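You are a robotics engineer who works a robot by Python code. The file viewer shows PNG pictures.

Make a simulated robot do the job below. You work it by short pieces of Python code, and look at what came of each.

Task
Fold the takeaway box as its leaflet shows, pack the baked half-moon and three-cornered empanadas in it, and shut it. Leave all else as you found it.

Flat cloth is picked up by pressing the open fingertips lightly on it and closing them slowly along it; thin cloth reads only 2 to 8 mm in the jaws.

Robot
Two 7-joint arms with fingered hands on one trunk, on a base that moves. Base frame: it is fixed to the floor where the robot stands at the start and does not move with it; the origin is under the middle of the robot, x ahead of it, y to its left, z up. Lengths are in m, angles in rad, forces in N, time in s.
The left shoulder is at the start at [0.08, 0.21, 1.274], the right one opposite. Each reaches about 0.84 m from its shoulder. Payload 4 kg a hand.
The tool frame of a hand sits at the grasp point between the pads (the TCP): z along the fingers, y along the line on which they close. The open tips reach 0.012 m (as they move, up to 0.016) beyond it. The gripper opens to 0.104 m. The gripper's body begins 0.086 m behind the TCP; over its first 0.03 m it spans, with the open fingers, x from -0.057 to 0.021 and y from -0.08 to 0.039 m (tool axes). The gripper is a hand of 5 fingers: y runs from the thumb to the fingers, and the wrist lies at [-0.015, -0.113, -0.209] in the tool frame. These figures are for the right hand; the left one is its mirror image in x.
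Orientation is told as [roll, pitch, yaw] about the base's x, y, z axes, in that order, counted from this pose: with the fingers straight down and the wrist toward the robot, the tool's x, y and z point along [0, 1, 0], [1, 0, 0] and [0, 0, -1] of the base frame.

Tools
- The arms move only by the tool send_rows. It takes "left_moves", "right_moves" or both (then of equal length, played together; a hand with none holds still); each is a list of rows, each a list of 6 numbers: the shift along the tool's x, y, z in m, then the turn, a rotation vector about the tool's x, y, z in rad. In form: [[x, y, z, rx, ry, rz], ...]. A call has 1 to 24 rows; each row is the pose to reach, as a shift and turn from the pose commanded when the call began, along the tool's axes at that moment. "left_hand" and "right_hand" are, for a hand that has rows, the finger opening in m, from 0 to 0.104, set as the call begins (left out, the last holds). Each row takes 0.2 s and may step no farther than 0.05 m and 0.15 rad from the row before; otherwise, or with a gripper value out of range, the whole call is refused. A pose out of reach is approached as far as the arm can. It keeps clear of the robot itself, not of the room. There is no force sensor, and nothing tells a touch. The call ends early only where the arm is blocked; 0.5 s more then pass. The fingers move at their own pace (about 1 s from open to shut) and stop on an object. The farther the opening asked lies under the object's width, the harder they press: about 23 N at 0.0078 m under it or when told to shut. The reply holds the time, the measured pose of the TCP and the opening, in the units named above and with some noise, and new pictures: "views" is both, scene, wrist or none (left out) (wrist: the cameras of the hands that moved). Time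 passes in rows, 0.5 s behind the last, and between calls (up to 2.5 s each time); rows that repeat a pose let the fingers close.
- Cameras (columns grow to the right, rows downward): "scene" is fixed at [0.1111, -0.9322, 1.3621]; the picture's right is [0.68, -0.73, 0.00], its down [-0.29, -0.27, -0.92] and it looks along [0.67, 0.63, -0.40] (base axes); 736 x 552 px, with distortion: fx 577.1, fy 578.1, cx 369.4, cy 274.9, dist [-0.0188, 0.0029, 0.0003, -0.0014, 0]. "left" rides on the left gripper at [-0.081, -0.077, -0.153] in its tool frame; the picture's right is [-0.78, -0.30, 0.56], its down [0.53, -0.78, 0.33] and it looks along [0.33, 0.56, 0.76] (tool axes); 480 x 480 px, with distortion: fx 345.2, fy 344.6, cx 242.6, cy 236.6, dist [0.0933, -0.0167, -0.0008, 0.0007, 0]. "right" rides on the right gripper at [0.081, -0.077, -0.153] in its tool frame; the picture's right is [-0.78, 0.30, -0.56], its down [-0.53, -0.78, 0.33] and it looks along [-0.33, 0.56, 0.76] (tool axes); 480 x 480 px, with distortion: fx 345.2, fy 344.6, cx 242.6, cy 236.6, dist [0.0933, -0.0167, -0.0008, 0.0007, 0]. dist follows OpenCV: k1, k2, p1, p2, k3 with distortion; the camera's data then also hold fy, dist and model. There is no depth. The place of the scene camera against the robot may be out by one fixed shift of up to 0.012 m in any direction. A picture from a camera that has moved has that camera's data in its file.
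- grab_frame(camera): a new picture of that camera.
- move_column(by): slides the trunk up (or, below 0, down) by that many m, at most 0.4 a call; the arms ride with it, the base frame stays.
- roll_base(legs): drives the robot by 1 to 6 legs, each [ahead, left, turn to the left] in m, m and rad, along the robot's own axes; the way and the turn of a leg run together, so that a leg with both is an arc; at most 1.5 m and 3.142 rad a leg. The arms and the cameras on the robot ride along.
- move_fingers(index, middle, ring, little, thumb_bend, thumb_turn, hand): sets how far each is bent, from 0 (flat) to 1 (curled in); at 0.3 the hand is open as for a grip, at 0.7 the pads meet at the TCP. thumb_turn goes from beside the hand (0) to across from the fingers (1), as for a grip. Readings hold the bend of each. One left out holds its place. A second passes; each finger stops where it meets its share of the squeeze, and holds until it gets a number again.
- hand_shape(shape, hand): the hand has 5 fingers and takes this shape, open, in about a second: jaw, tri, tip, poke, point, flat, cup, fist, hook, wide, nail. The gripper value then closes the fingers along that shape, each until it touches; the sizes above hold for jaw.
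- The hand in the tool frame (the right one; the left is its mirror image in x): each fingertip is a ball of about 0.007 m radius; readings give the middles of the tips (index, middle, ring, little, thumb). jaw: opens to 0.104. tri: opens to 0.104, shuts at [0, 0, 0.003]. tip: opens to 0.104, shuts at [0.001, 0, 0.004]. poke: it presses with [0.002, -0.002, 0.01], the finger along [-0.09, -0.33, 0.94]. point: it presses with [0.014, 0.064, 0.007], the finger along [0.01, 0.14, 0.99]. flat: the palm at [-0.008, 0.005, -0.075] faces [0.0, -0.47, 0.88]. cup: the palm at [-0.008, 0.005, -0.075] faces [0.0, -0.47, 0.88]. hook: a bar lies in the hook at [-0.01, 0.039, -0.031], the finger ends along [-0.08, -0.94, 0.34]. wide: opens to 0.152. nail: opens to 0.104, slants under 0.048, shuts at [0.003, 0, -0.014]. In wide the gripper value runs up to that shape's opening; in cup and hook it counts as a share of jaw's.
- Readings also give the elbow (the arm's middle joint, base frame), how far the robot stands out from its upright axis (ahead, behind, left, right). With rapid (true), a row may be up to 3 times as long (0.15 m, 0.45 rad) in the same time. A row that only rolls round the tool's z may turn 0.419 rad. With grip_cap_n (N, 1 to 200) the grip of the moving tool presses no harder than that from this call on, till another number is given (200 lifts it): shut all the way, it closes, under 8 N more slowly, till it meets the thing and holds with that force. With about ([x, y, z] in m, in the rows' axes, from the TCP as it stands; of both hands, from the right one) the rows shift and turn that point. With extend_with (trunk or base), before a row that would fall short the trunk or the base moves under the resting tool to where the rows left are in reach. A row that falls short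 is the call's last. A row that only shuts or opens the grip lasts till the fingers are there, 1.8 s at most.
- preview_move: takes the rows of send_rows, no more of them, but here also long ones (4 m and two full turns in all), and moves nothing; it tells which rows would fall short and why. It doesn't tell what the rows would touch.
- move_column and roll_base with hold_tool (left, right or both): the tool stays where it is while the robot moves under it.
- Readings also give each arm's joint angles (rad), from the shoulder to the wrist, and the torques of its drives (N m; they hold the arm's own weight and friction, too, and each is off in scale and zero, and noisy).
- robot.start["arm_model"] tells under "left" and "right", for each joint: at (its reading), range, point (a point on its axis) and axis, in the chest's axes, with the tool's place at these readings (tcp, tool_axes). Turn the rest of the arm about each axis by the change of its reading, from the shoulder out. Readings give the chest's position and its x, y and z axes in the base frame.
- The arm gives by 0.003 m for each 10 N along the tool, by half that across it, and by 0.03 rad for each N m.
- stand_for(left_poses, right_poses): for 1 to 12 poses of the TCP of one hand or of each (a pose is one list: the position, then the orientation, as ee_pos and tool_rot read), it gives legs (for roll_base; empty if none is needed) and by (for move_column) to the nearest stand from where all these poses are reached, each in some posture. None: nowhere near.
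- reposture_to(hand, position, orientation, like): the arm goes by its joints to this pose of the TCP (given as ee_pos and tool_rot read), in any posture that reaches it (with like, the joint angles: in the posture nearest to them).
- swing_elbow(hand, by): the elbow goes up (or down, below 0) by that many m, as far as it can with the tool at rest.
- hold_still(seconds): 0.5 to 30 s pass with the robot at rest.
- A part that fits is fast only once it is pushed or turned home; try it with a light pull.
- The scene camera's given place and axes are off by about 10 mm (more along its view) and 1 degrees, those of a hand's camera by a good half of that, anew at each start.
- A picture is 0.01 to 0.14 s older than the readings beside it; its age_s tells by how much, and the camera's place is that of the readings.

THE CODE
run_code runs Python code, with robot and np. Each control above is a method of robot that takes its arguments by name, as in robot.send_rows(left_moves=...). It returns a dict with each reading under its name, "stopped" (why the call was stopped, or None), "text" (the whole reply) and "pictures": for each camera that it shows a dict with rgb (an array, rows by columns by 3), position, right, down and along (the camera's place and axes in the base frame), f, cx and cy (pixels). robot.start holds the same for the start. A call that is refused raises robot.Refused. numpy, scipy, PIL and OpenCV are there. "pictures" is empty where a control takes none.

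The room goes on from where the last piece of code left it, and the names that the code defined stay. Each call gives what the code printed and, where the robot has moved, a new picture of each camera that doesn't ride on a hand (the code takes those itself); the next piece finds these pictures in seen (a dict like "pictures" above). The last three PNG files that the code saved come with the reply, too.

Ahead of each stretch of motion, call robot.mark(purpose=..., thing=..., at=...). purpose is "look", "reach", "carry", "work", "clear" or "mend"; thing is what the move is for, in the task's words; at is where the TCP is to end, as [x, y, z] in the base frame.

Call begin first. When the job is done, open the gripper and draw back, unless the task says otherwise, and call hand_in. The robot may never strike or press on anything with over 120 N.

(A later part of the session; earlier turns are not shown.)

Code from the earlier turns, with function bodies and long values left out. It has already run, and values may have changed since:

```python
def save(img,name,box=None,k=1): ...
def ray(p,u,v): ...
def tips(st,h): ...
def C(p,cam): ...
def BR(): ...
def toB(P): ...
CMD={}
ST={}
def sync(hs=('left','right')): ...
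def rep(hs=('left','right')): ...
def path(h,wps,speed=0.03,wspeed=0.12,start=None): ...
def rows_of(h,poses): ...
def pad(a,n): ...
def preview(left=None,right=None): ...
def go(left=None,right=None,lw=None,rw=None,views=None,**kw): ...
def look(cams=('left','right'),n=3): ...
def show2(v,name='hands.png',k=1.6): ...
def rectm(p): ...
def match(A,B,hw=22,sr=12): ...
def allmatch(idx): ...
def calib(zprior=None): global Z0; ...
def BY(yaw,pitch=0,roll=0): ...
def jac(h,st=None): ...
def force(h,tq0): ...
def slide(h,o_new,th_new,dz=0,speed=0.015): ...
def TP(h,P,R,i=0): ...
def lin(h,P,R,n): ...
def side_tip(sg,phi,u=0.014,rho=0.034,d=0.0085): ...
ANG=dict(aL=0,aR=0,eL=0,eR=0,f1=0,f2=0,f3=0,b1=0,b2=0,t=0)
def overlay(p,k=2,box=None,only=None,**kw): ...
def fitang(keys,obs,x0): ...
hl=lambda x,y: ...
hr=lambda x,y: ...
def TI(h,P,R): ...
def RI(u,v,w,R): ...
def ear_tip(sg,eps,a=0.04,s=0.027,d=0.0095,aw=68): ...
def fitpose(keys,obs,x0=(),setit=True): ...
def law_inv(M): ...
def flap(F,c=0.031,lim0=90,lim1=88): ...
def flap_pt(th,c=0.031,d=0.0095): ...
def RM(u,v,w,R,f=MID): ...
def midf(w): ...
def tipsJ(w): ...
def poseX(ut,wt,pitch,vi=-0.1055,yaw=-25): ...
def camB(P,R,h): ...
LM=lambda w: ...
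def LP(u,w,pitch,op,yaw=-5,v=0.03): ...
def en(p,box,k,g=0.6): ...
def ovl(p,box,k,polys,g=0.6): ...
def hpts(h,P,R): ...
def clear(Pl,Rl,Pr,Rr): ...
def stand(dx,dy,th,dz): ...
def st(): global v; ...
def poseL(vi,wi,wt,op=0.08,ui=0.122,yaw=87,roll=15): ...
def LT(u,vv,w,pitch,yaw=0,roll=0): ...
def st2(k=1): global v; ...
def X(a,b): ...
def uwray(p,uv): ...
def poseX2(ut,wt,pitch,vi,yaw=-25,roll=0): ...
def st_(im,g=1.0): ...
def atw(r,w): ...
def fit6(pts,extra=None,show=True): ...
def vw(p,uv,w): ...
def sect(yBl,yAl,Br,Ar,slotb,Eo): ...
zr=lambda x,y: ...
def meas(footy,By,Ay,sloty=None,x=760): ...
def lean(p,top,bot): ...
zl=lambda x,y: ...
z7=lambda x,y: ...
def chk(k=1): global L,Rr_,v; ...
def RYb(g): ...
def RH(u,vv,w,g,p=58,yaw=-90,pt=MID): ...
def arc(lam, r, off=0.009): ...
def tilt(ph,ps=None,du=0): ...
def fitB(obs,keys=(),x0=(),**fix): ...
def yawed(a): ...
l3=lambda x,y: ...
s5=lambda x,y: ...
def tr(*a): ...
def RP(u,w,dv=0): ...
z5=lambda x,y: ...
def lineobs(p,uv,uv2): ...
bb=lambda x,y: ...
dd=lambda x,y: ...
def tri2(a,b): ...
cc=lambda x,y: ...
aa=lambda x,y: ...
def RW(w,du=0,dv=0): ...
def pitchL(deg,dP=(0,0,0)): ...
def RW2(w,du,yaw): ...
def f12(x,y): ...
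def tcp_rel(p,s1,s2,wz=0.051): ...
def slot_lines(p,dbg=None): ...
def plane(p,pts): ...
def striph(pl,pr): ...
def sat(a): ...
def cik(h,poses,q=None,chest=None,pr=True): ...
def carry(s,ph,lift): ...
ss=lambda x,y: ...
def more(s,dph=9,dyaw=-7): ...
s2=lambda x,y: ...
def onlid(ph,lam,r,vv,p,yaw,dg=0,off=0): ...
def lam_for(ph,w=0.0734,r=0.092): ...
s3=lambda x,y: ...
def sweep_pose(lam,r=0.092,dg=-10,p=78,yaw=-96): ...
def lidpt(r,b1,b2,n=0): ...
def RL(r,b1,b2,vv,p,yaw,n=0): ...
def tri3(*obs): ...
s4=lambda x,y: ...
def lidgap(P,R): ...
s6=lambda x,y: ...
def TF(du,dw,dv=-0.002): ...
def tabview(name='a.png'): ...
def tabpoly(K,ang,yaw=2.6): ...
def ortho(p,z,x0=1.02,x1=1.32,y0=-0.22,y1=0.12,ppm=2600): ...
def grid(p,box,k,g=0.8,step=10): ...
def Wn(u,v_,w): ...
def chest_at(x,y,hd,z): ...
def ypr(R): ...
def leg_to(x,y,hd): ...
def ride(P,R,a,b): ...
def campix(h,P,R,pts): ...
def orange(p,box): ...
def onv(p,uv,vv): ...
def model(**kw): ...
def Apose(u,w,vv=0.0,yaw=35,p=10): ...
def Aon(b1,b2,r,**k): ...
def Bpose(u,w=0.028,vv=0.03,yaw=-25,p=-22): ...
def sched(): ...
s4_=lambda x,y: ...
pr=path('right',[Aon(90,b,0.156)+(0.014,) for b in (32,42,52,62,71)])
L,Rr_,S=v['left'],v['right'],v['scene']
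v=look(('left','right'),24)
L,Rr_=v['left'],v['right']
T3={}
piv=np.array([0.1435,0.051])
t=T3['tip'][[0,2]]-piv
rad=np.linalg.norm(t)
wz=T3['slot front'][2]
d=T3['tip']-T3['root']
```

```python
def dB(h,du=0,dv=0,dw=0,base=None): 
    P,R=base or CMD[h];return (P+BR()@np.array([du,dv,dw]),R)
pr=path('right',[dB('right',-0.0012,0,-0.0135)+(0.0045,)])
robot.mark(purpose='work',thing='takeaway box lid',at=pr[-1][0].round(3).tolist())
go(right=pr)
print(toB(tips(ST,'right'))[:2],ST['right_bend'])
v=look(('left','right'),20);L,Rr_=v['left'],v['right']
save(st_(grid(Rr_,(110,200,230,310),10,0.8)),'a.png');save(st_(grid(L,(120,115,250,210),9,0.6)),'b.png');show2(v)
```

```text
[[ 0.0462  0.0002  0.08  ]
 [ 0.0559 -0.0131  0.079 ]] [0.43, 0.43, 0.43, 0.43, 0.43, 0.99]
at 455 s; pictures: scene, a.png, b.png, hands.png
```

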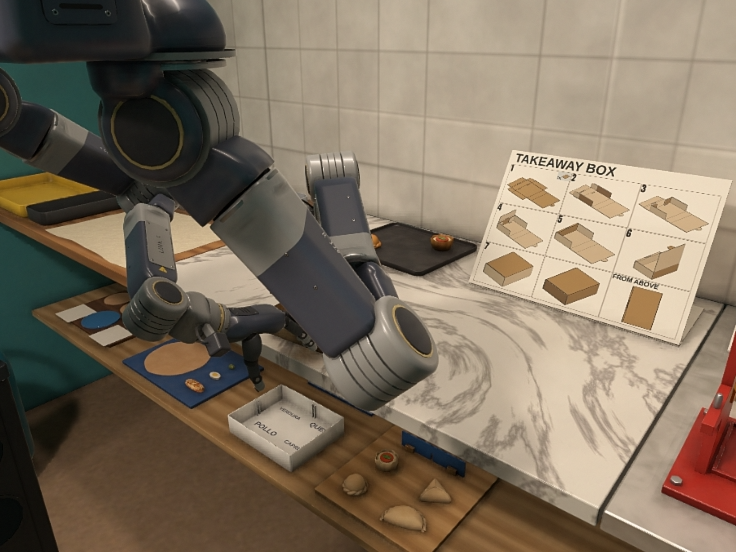

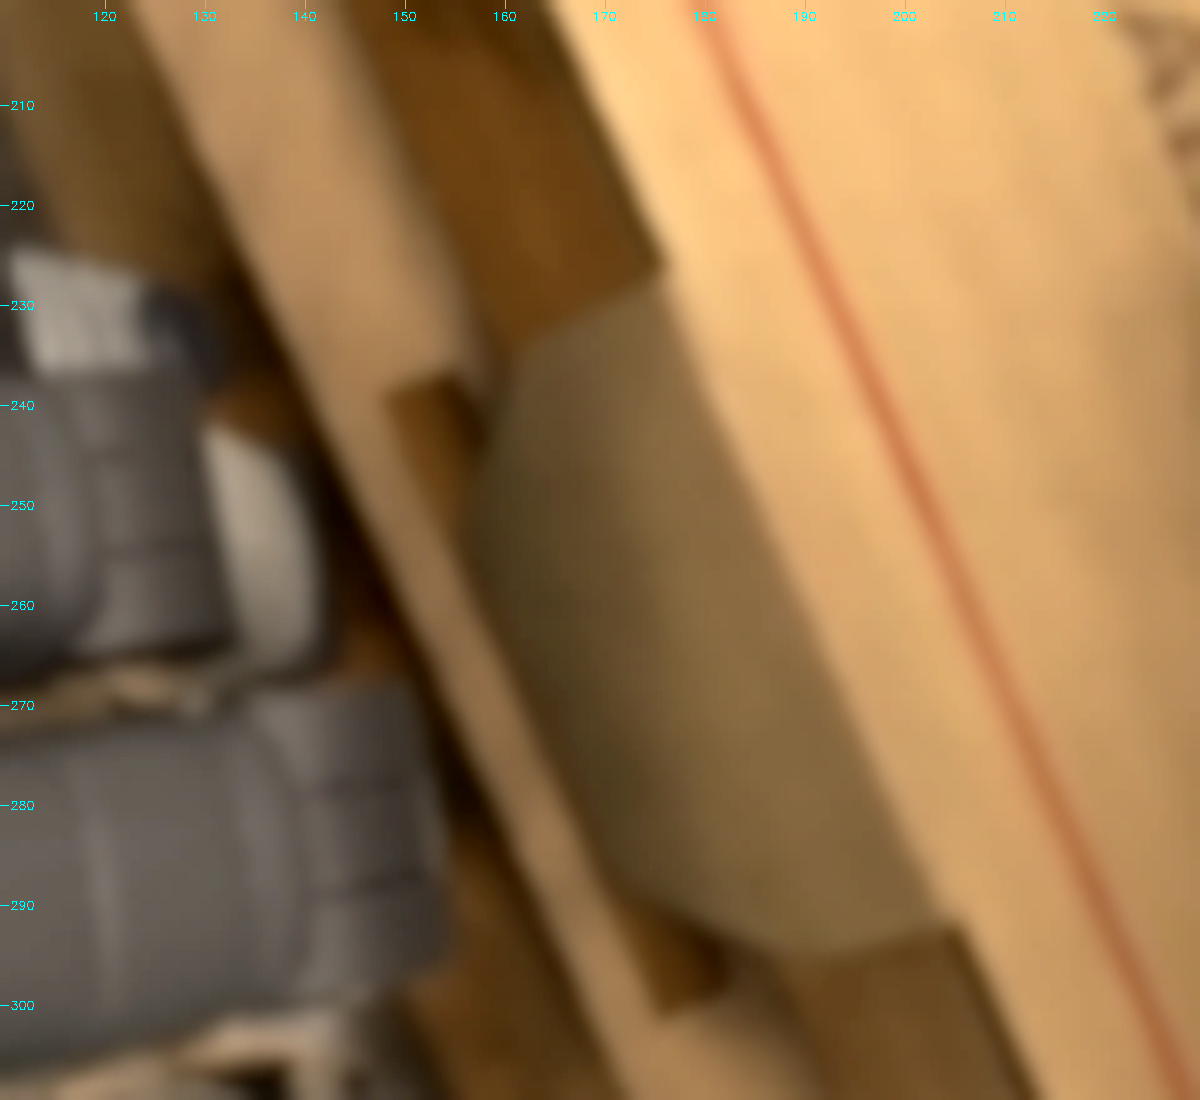

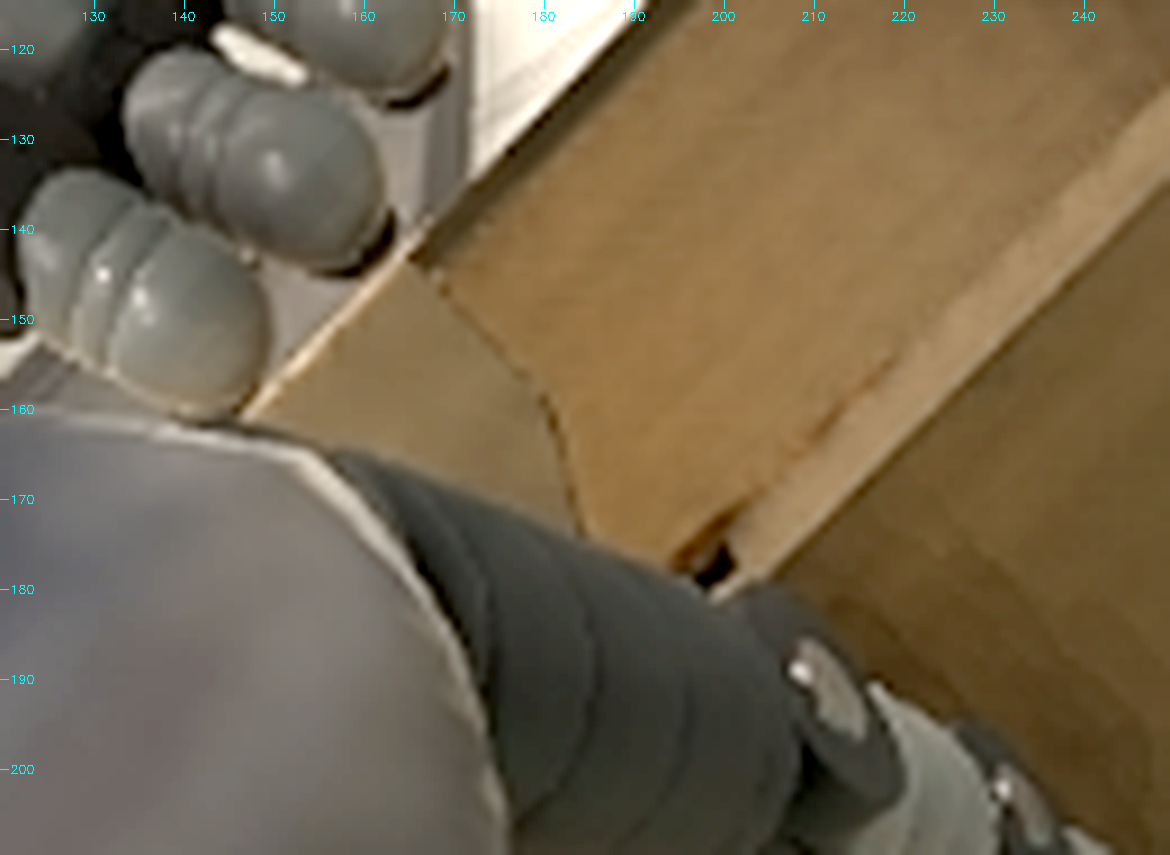

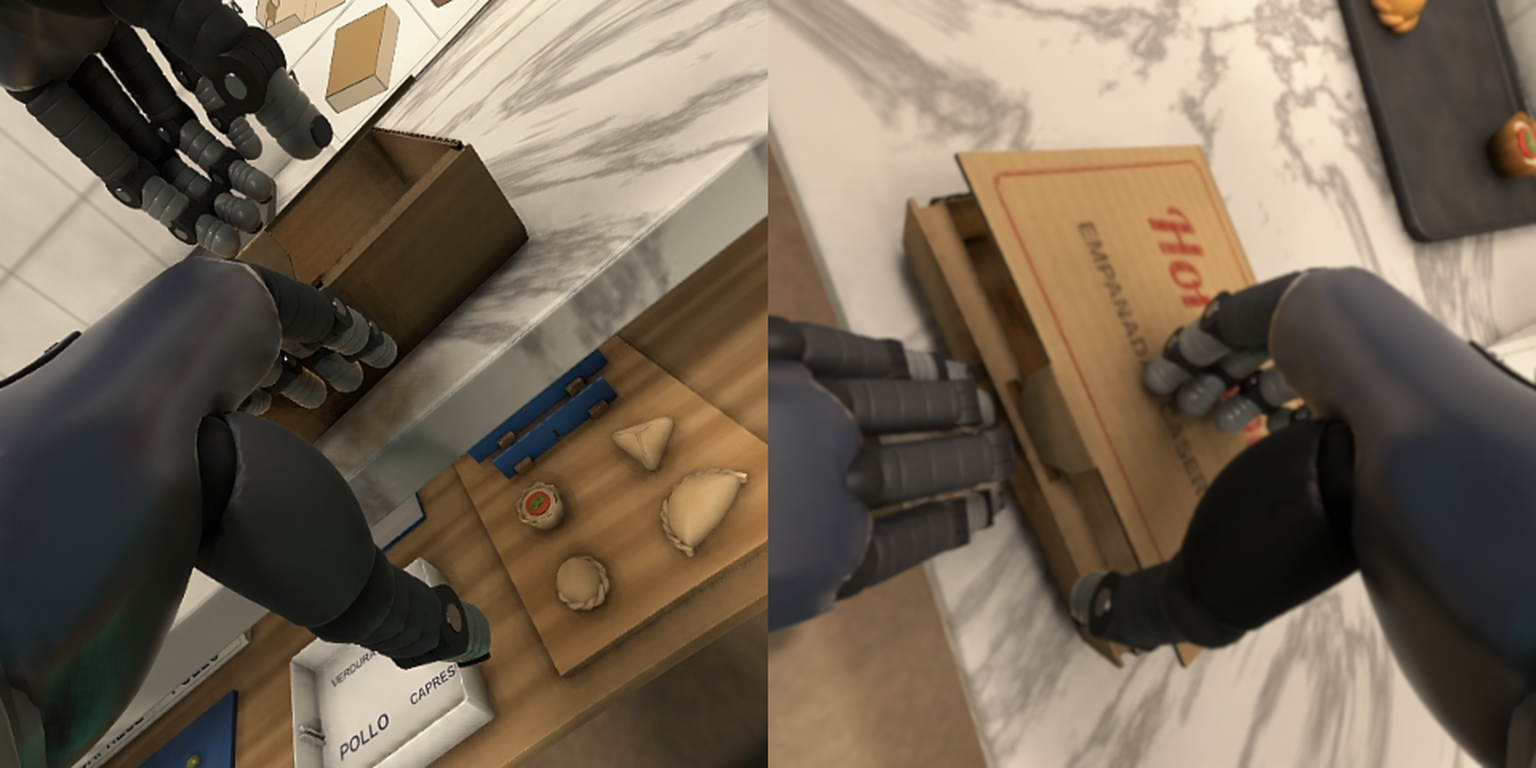

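```python
T4={}
for n,a,b in [('shoulder',(180,159.5),(191,296)),('root',(164.7,143),(205,292)),('slot front',(201.5,177),(175.7,301.5)),('slot back',(200.3,174.7),(182.7,298.5))]:
    P,e=tri3((L,a),(Rr_,b));T4[n]=toB(P);print(n,toB(P),e)
tipP=T4['root']+(T4['shoulder']-T4['root'])*np.hypot(*(T3['tip']-T3['root'])[[0,2]])/np.hypot(*(T3['shoulder']-T3['root'])[[0,2]]);print(tipP)
o_,d=ray(C(Rr_,'right'),171,288);o_=toB(o_);d=BR().T@d
for w_ in (0.049,0.051,0.053,0.055): print(w_,o_+d*(w_-o_[2])/d[2])
print(o_)
```

```text
shoulder [ 0.0019 -0.0187  0.065 ] [[-0.3, 0.5], [0.4, 0.5]]
root [ 0.0056 -0.0189  0.0776] [[-0.5, 0.8], [0.6, 0.9]]
slot front [-0.0022 -0.02    0.0485] [[-0.8, 1.2], [0.9, 1.3]]
slot back [ 0.0026 -0.0203  0.0486] [[-0.7, 1.0], [0.7, 1.1]]
[-0.0021 -0.0184  0.0515]
0.049 [-0.0017 -0.0101  0.049 ]
0.051 [-0.0023 -0.0099  0.051 ]
0.053 [-0.003  -0.0097  0.053 ]
0.055 [-0.0037 -0.0095  0.055 ]
[-0.0736  0.0106  0.26  ]
at 455 s; pictures: none, as the robot has not moved
```

```python
pr=path('right',[dB('right',0.001,0,-0.005)+(0.002,)])
robot.mark(purpose='work',thing='takeaway box lid',at=pr[-1][0].round(3).tolist())
go(right=pr)
print(toB(tips(ST,'right'))[:2],ST['right_bend']);rep(['right'])
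v=look(('left','right'),20);L,Rr_=v['left'],v['right']
save(st_(grid(Rr_,(110,200,230,310),10,0.8)),'a.png');save(st_(grid(L,(120,115,250,210),9,0.6)),'b.png');show2(v)
```

```text
[[ 0.0486  0.0017  0.0736]
 [ 0.0577 -0.0122  0.0741]] [0.43, 0.43, 0.43, 0.43, 0.43, 0.99]
right pos [ 0.703  -0.2769  0.9374] box [ 0.0179 -0.0267  0.0855] err mm [ 1.1  1.6 -0.1] rot err [-0.     0.    -0.006] w 0.0702 
   bend [0.43, 0.43, 0.43, 0.43, 0.43, 0.99] q [1.089, 0.726, -1.541, 2.016, 0.707, -1.45, 0.155] tq [-0.76, 7.24, 3.83, 3.73, -0.1, 0.68, -0.05]
at 456 s; pictures: scene, a.png, b.png, hands.png
```

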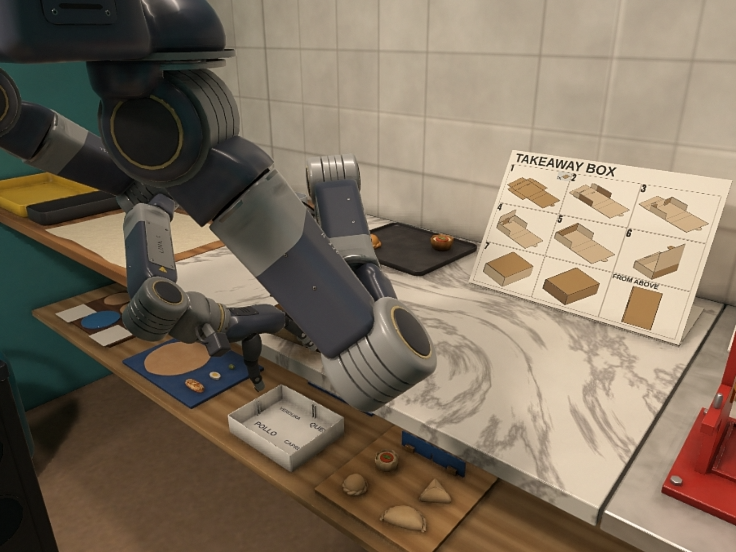

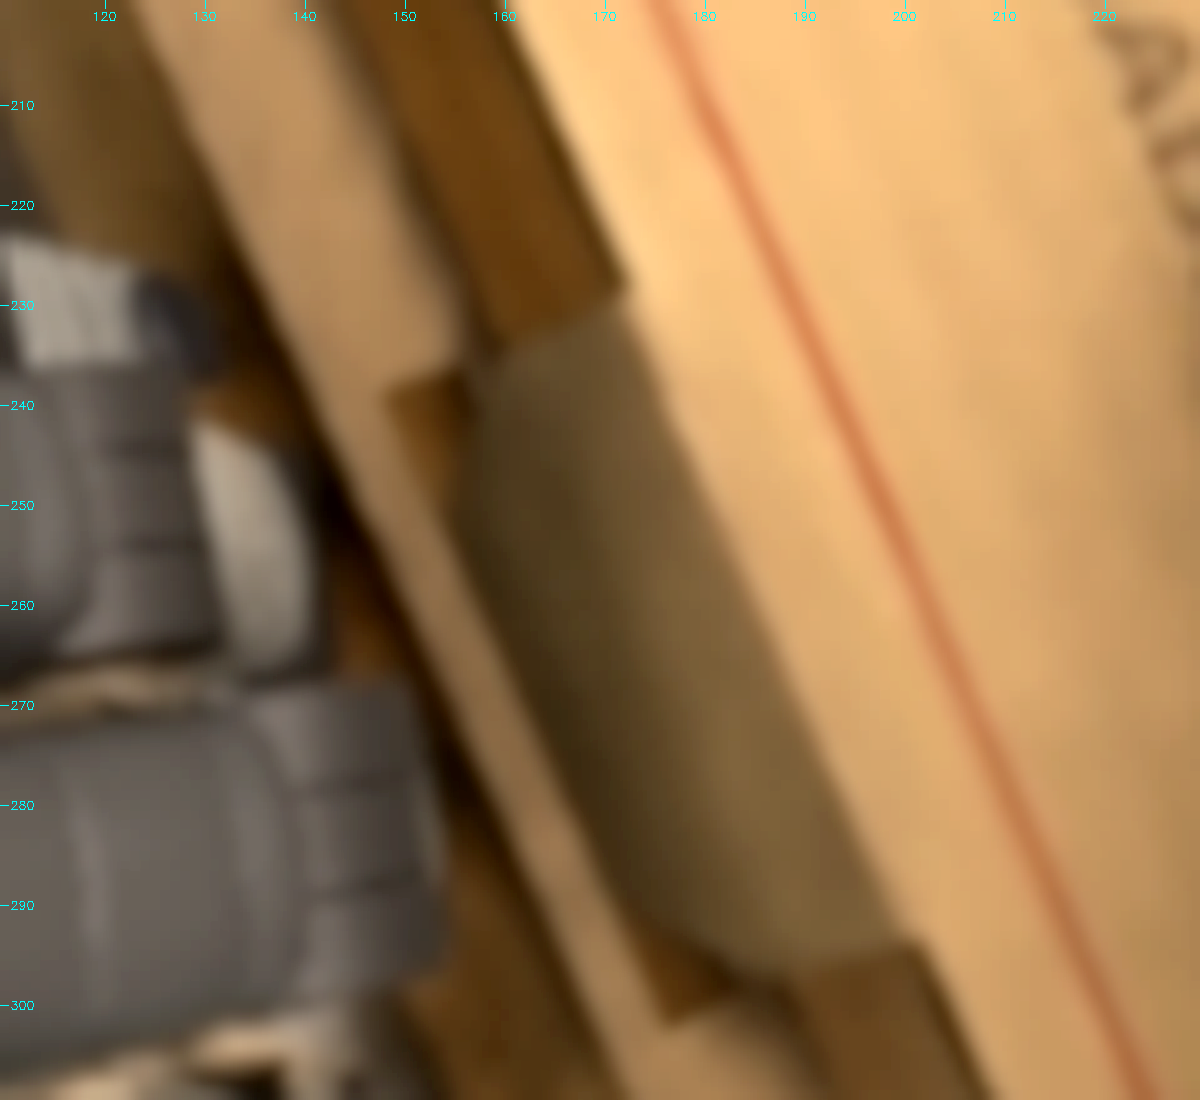

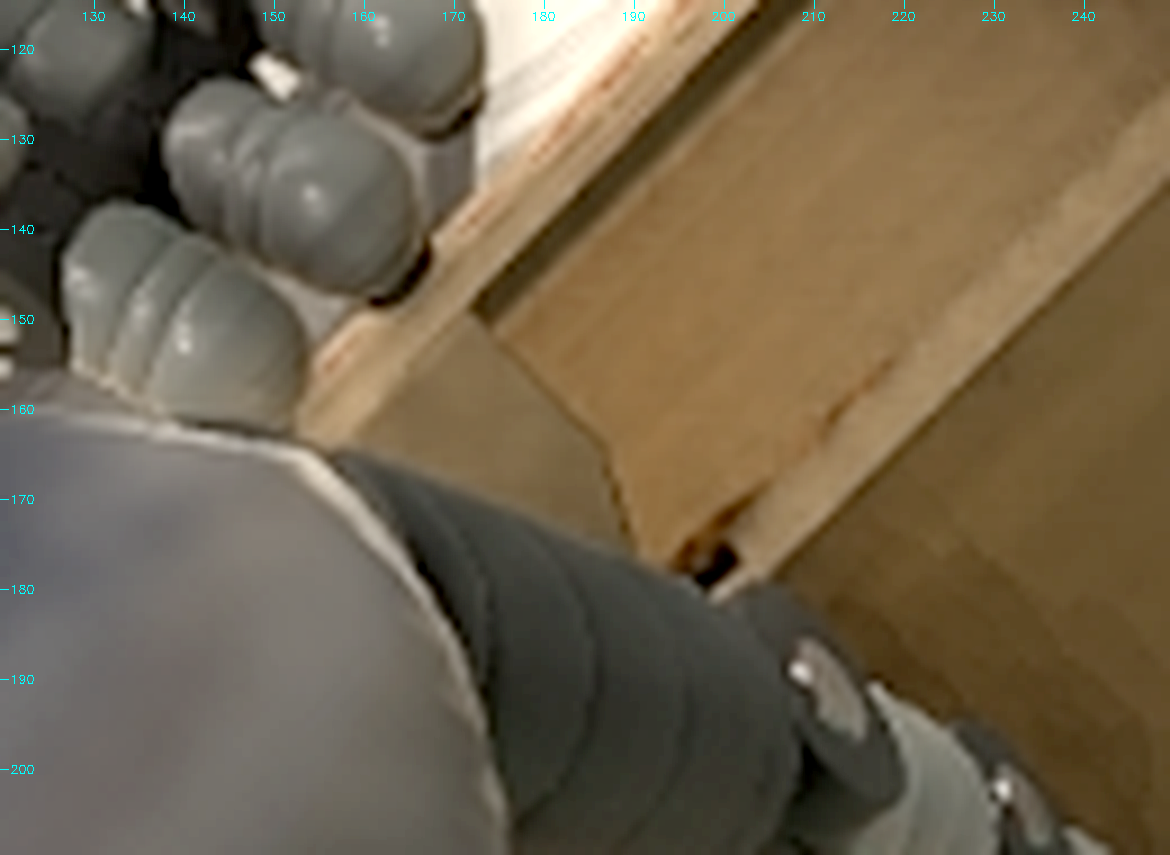

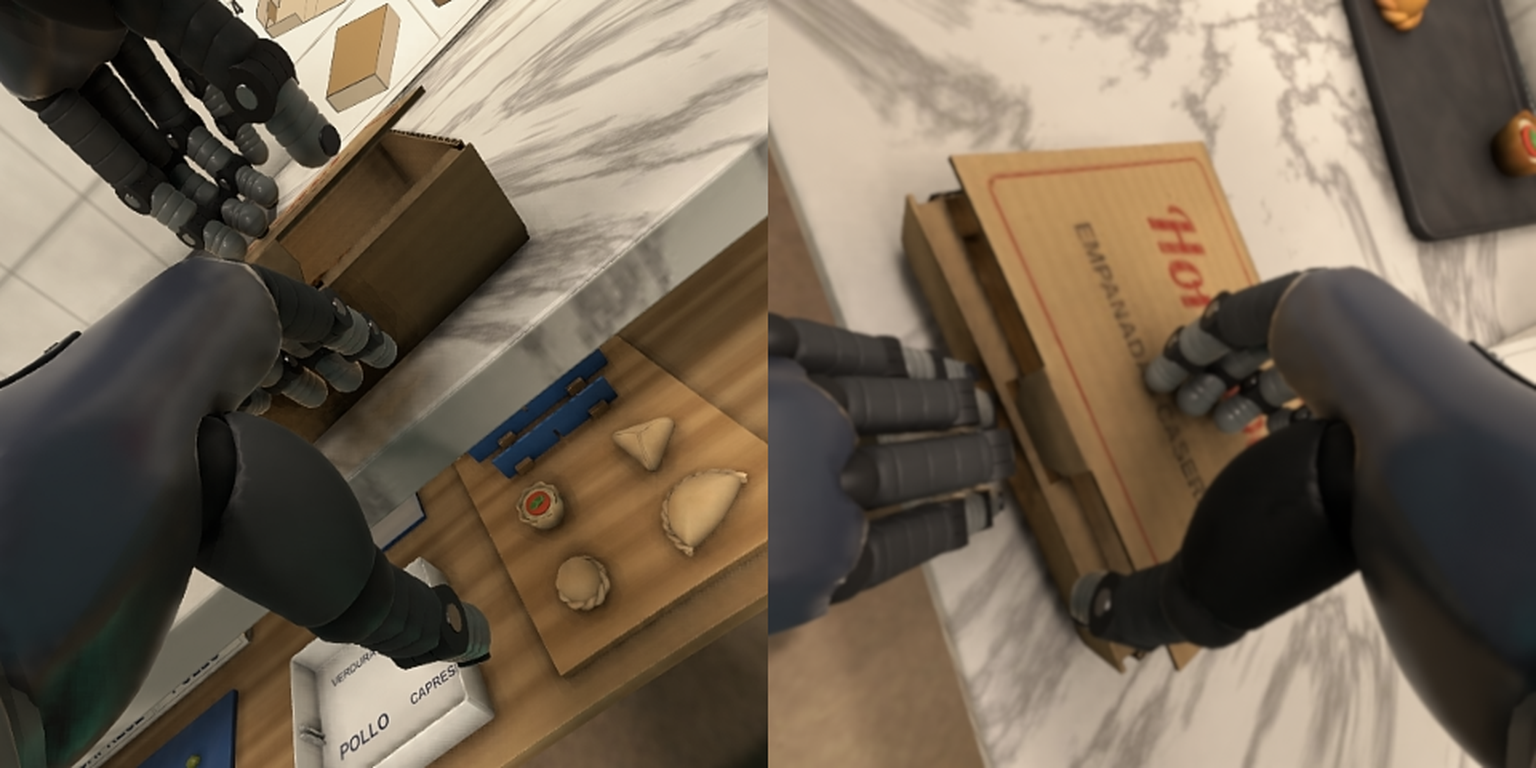

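```python
for n,a,b in [('shoulder',(186.3,164.5),(187.5,297.5)),('root',(172.3,149),(201.5,293.5))]:
    P,e=tri3((L,a),(Rr_,b));print(n,toB(P),e)
tqr=np.array(ST['right_joint torques'])
pr=path('right',[dB('right',-0.0015,0,-0.0160)+(0.003,)])
robot.mark(purpose='work',thing='takeaway box lid',at=pr[-1][0].round(3).tolist())
go(right=pr)
print(toB(tips(ST,'right'))[:3],ST['right_bend'],force('right',tqr));rep(['right'])
v=look(('left','right'),20);L,Rr_=v['left'],v['right']
ANG.update(b2=90)
save(st_(grid(L,(150,60,340,210),7,0.6)),'b.png');show2(v);save(np.hstack([overlay(L,1.6),overlay(Rr_,1.6)]),'a.png')
```

```text
shoulder [-0.     -0.0186  0.0606] [[-0.5, 0.8], [0.6, 0.9]]
root [ 0.0041 -0.0189  0.0723] [[-0.7, 1.1], [0.8, 1.2]]
[[ 0.0446  0.0011  0.0621]
 [ 0.0549 -0.0125  0.0619]
 [ 0.0648 -0.0272  0.0652]] [0.43, 0.43, 0.43, 0.43, 0.43, 0.99] [1.9146 0.7065 8.1677]
right pos [ 0.7001 -0.2776  0.9246] box [ 0.0149 -0.027   0.0727] err mm [-0.3  1.1  3.1] rot err [ 0.01  -0.011 -0.008] w 0.069 
   bend [0.43, 0.43, 0.43, 0.43, 0.43, 0.99] q [1.143, 0.693, -1.599, 2.005, 0.672, -1.401, 0.129] tq [-0.17, 5.49, 1.53, 2.13, -0.03, -0.38, -0.18]
at 457 s; pictures: scene, b.png, hands.png, a.png
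```

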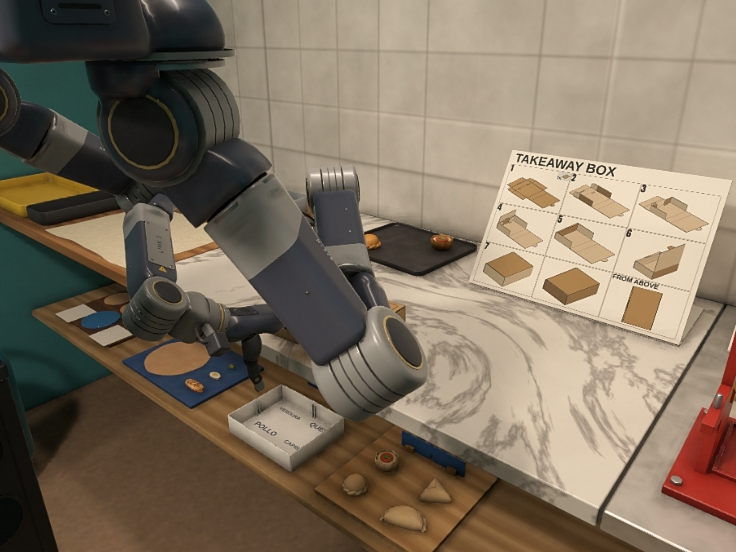

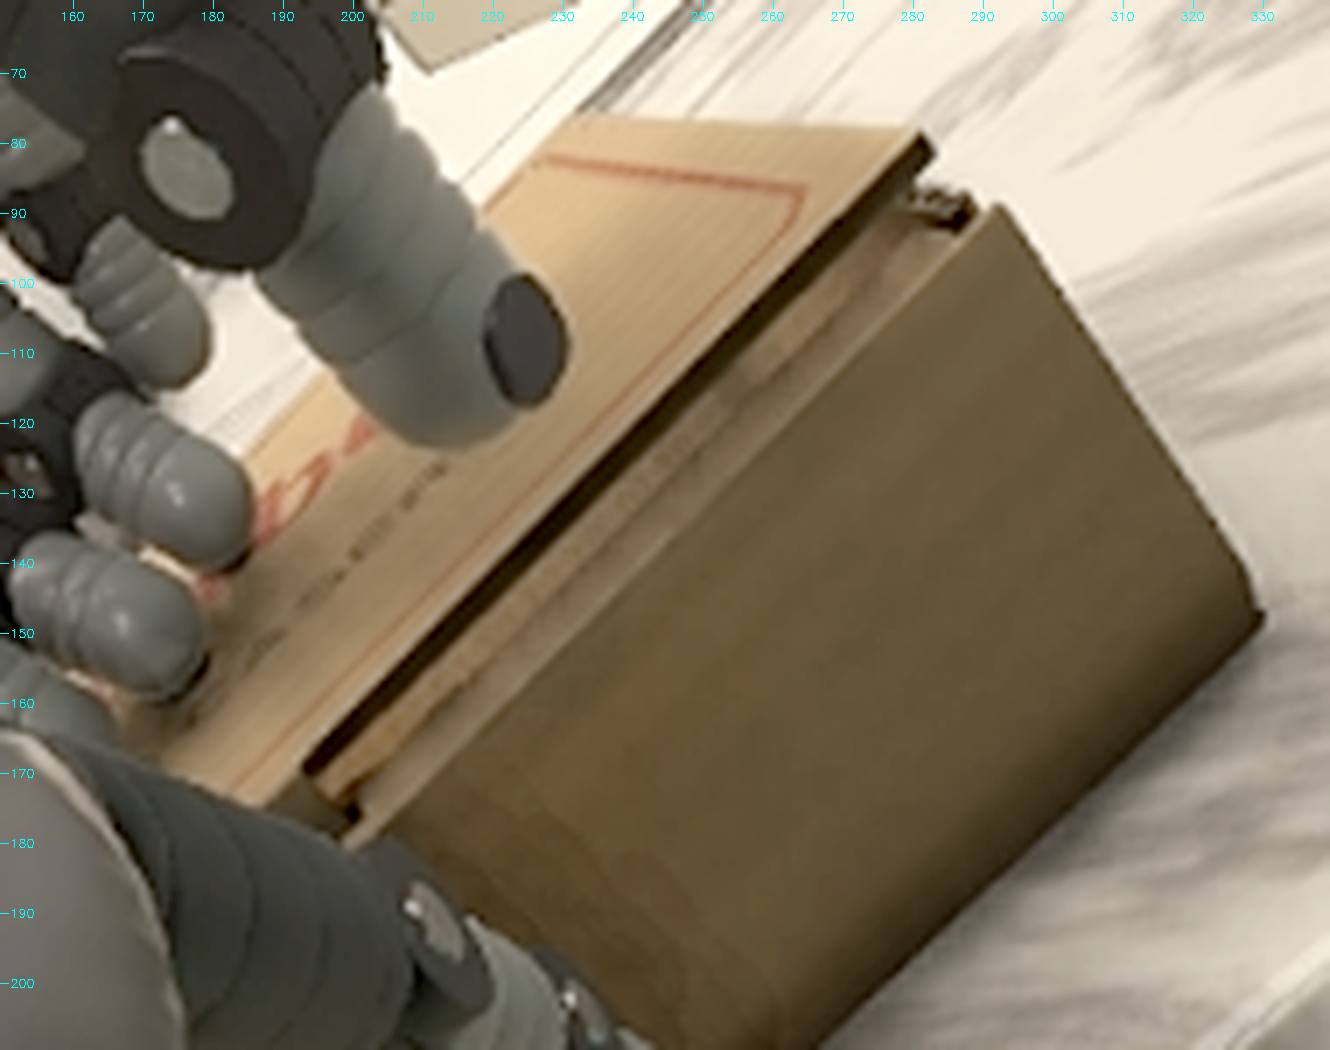

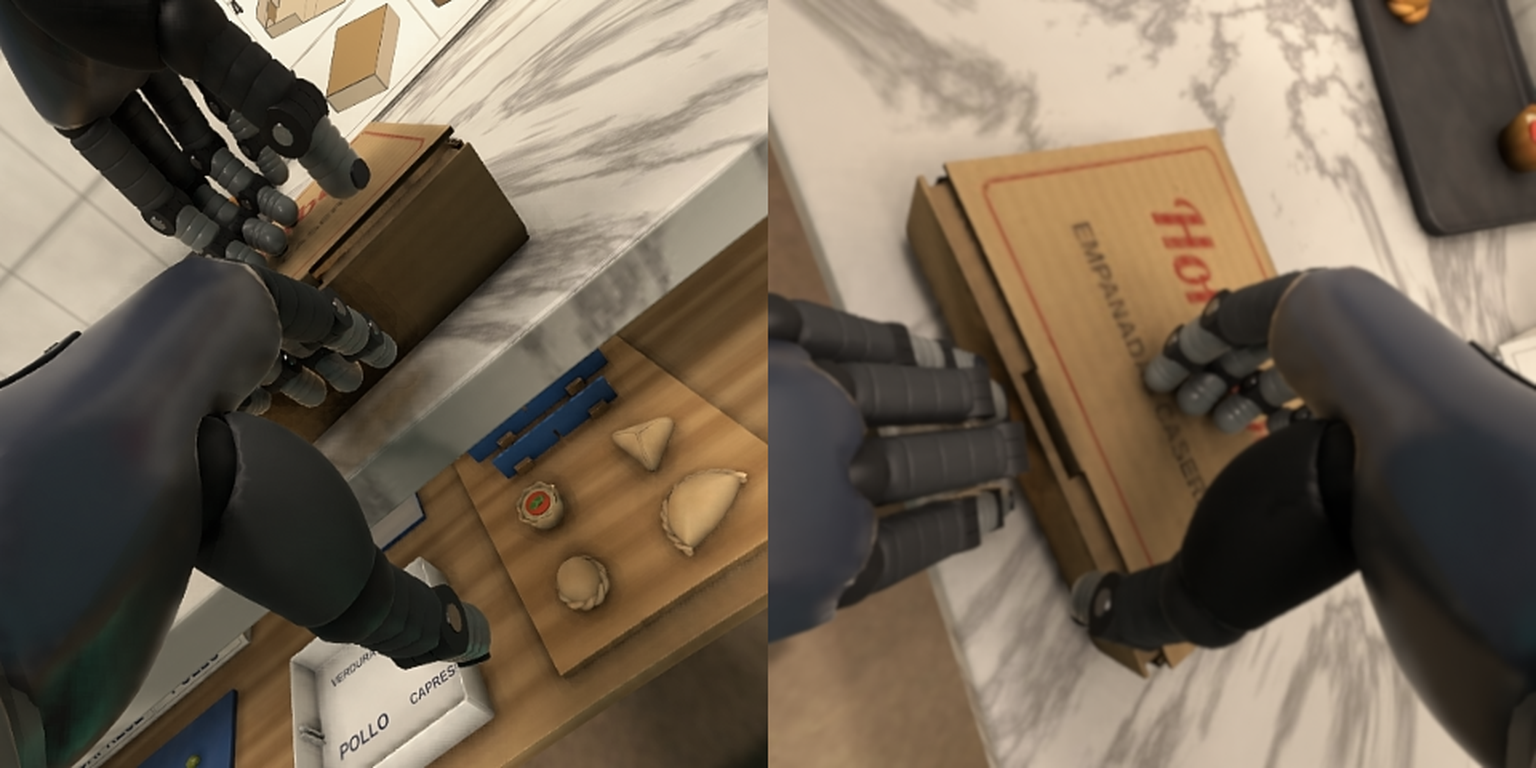

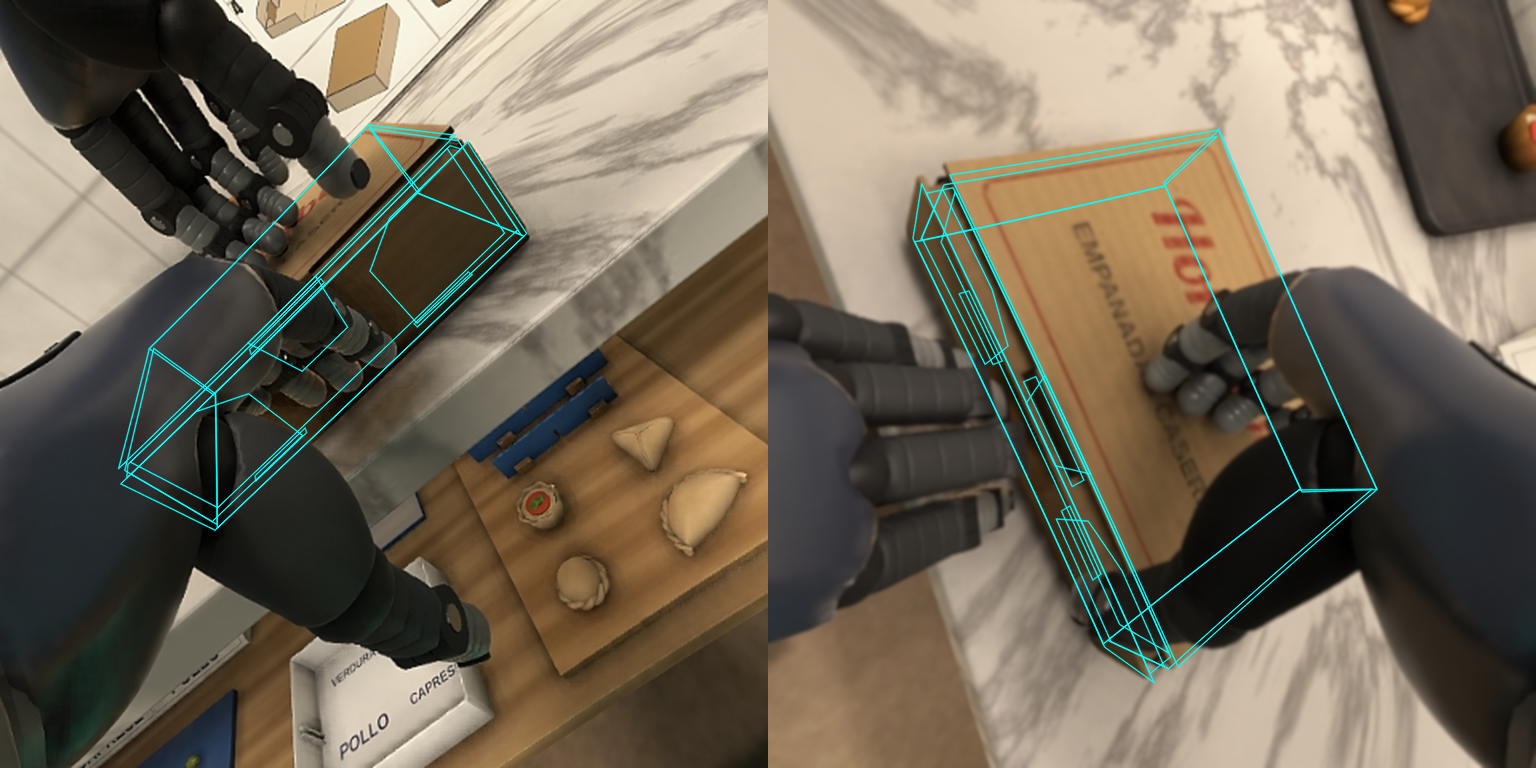

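```python
for n,uv in [('lid FR top',(280.7,77.7)),('lid FR bottom',(283.3,81.5)),('lid BR top',(231.5,75.7)),('front wall top R',(292,88.5)),('front bottom R',(330,147.5))]:
    print(n,onv(L,uv,-0.0975))
print('side wall top',onv(L,(286,86.5),-0.0975))
save(st_(grid(L,(255,65,310,110),20,0.6,5)),'a.png');save(st_(grid(Rr_,(80,85,150,150),14,0.7)),'b.png');save(st_(grid(Rr_,(135,215,225,315),10,0.6)),'c.png')
```

```text
lid FR top [ 0.0017 -0.0975  0.0561]
lid FR bottom [ 0.0017 -0.0975  0.0533]
lid BR top [ 0.1273 -0.0975  0.0538]
front wall top R [-0.005  -0.0975  0.0485]
front bottom R [-0.0001 -0.0975 -0.0022]
side wall top [ 0.003  -0.0975  0.0495]
at 457 s; pictures: a.png, b.png, c.png
```

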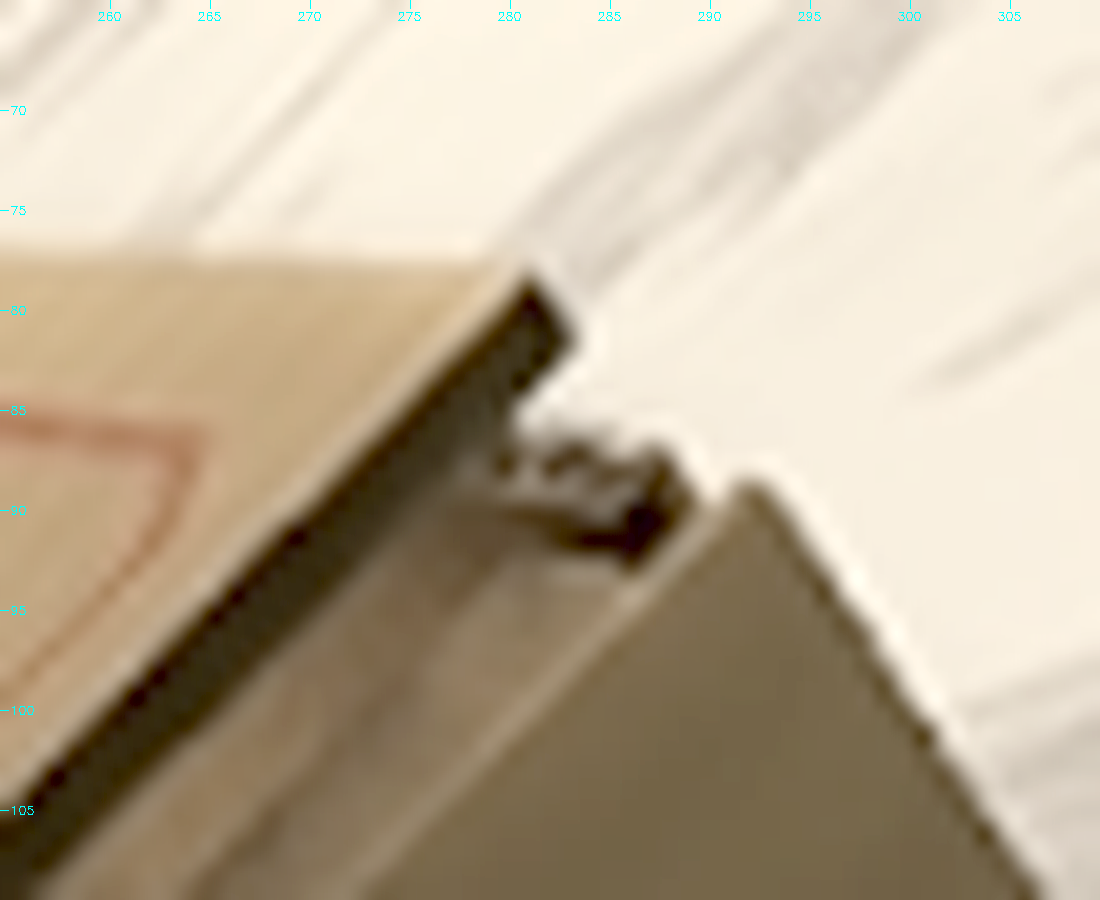

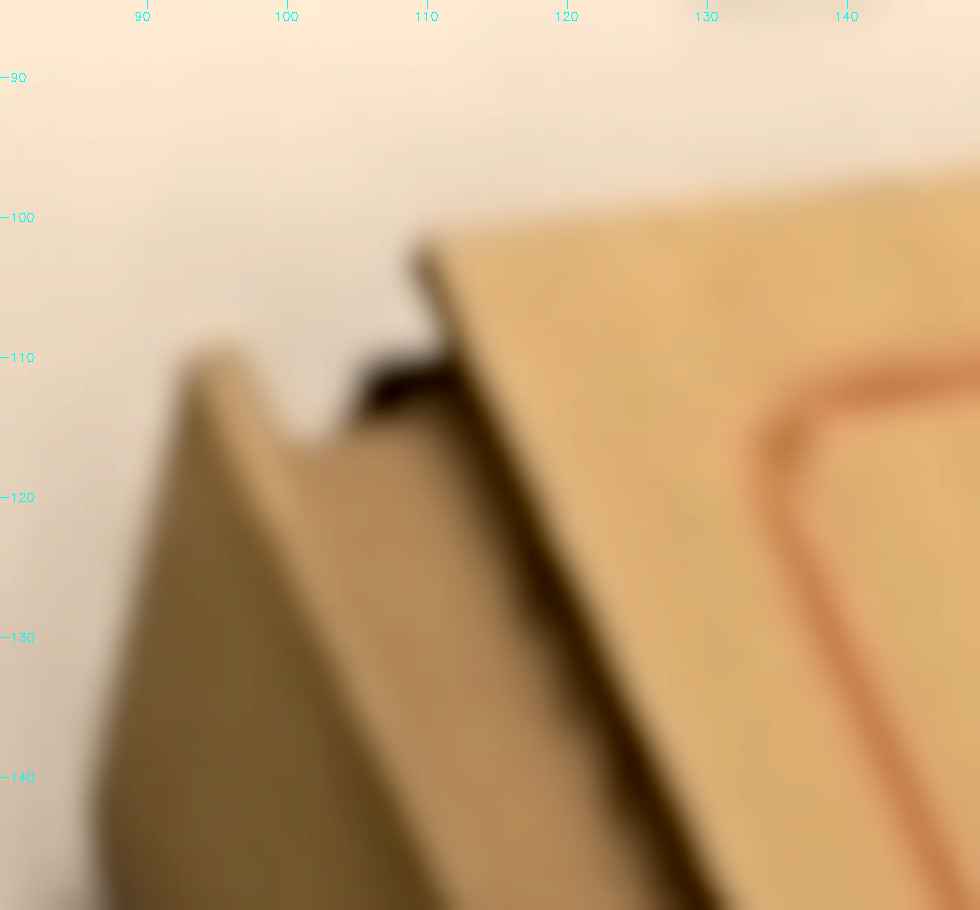

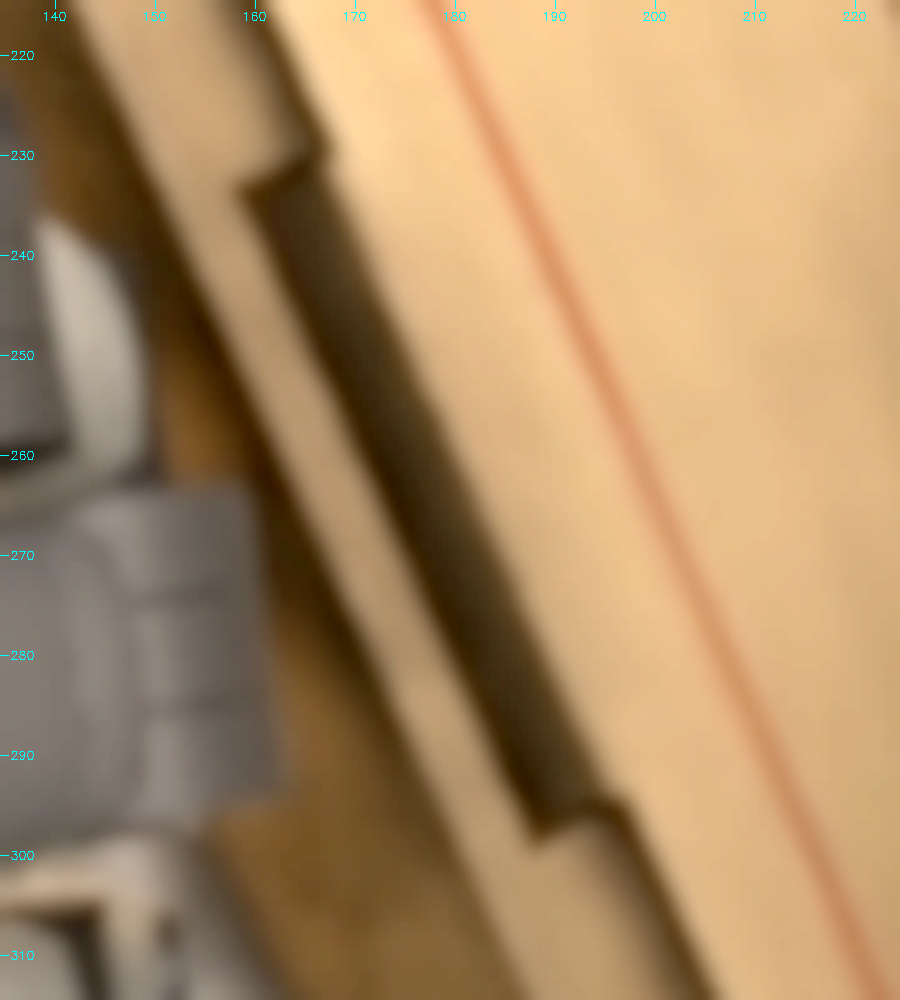

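```python
pr=path('right',[dB('right',-0.0005,0,-0.003)+(0.001,)])
pl=path('left',[dB('left',0.0015,0,0)+(0.0005,)])
robot.mark(purpose='work',thing='takeaway box lid',at=pr[-1][0].round(3).tolist())
go(left=pl,right=pr)
print(toB(tips(ST,'right'))[:3],toB(tips(ST,'left'))[2],force('right',tqr));rep()
Lo=L
v=look(('left','right'),20);L,Rr_=v['left'],v['right']
save(np.hstack([st_(grid(p,(255,65,310,110),13,0.6,5)) for p in(Lo,L)]),'a.png');save(st_(grid(L,(150,60,340,210),7,0.6)),'b.png');show2(v)
```

```text
[[ 0.046   0.0003  0.0598]
 [ 0.0569 -0.0123  0.06  ]
 [ 0.0662 -0.028   0.0628]] [-0.0108  0.0146  0.0233] [2.1841 1.0898 8.5129]
left pos [ 0.6164 -0.2604  0.8557] box [-0.0655  0.0019  0.0038] err mm [-0.7 -0.8 -0.3] rot err [ 0.001 -0.004 -0.   ] w 0.0892 
   bend [0.35, 0.36, 0.35, 0.36, 0.36, 0.98] q [-0.169, 0.895, -2.115, 1.676, -0.173, -1.655, 2.026] tq [-0.3, 8.46, 3.62, 3.02, -1.11, -0.53, 0.0]
right pos [ 0.7016 -0.2782  0.9222] box [ 0.0163 -0.0278  0.0703] err mm [1.7 0.6 3.7] rot err [ 0.011 -0.011 -0.008] w 0.0711 
   bend [0.43, 0.43, 0.43, 0.43, 0.43, 0.99] q [1.15, 0.689, -1.606, 2.002, 0.668, -1.395, 0.124] tq [-0.24, 5.52, 1.45, 2.01, -0.07, -0.53, -0.21]
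at 458 s; pictures: scene, a.png, b.png, hands.png
```

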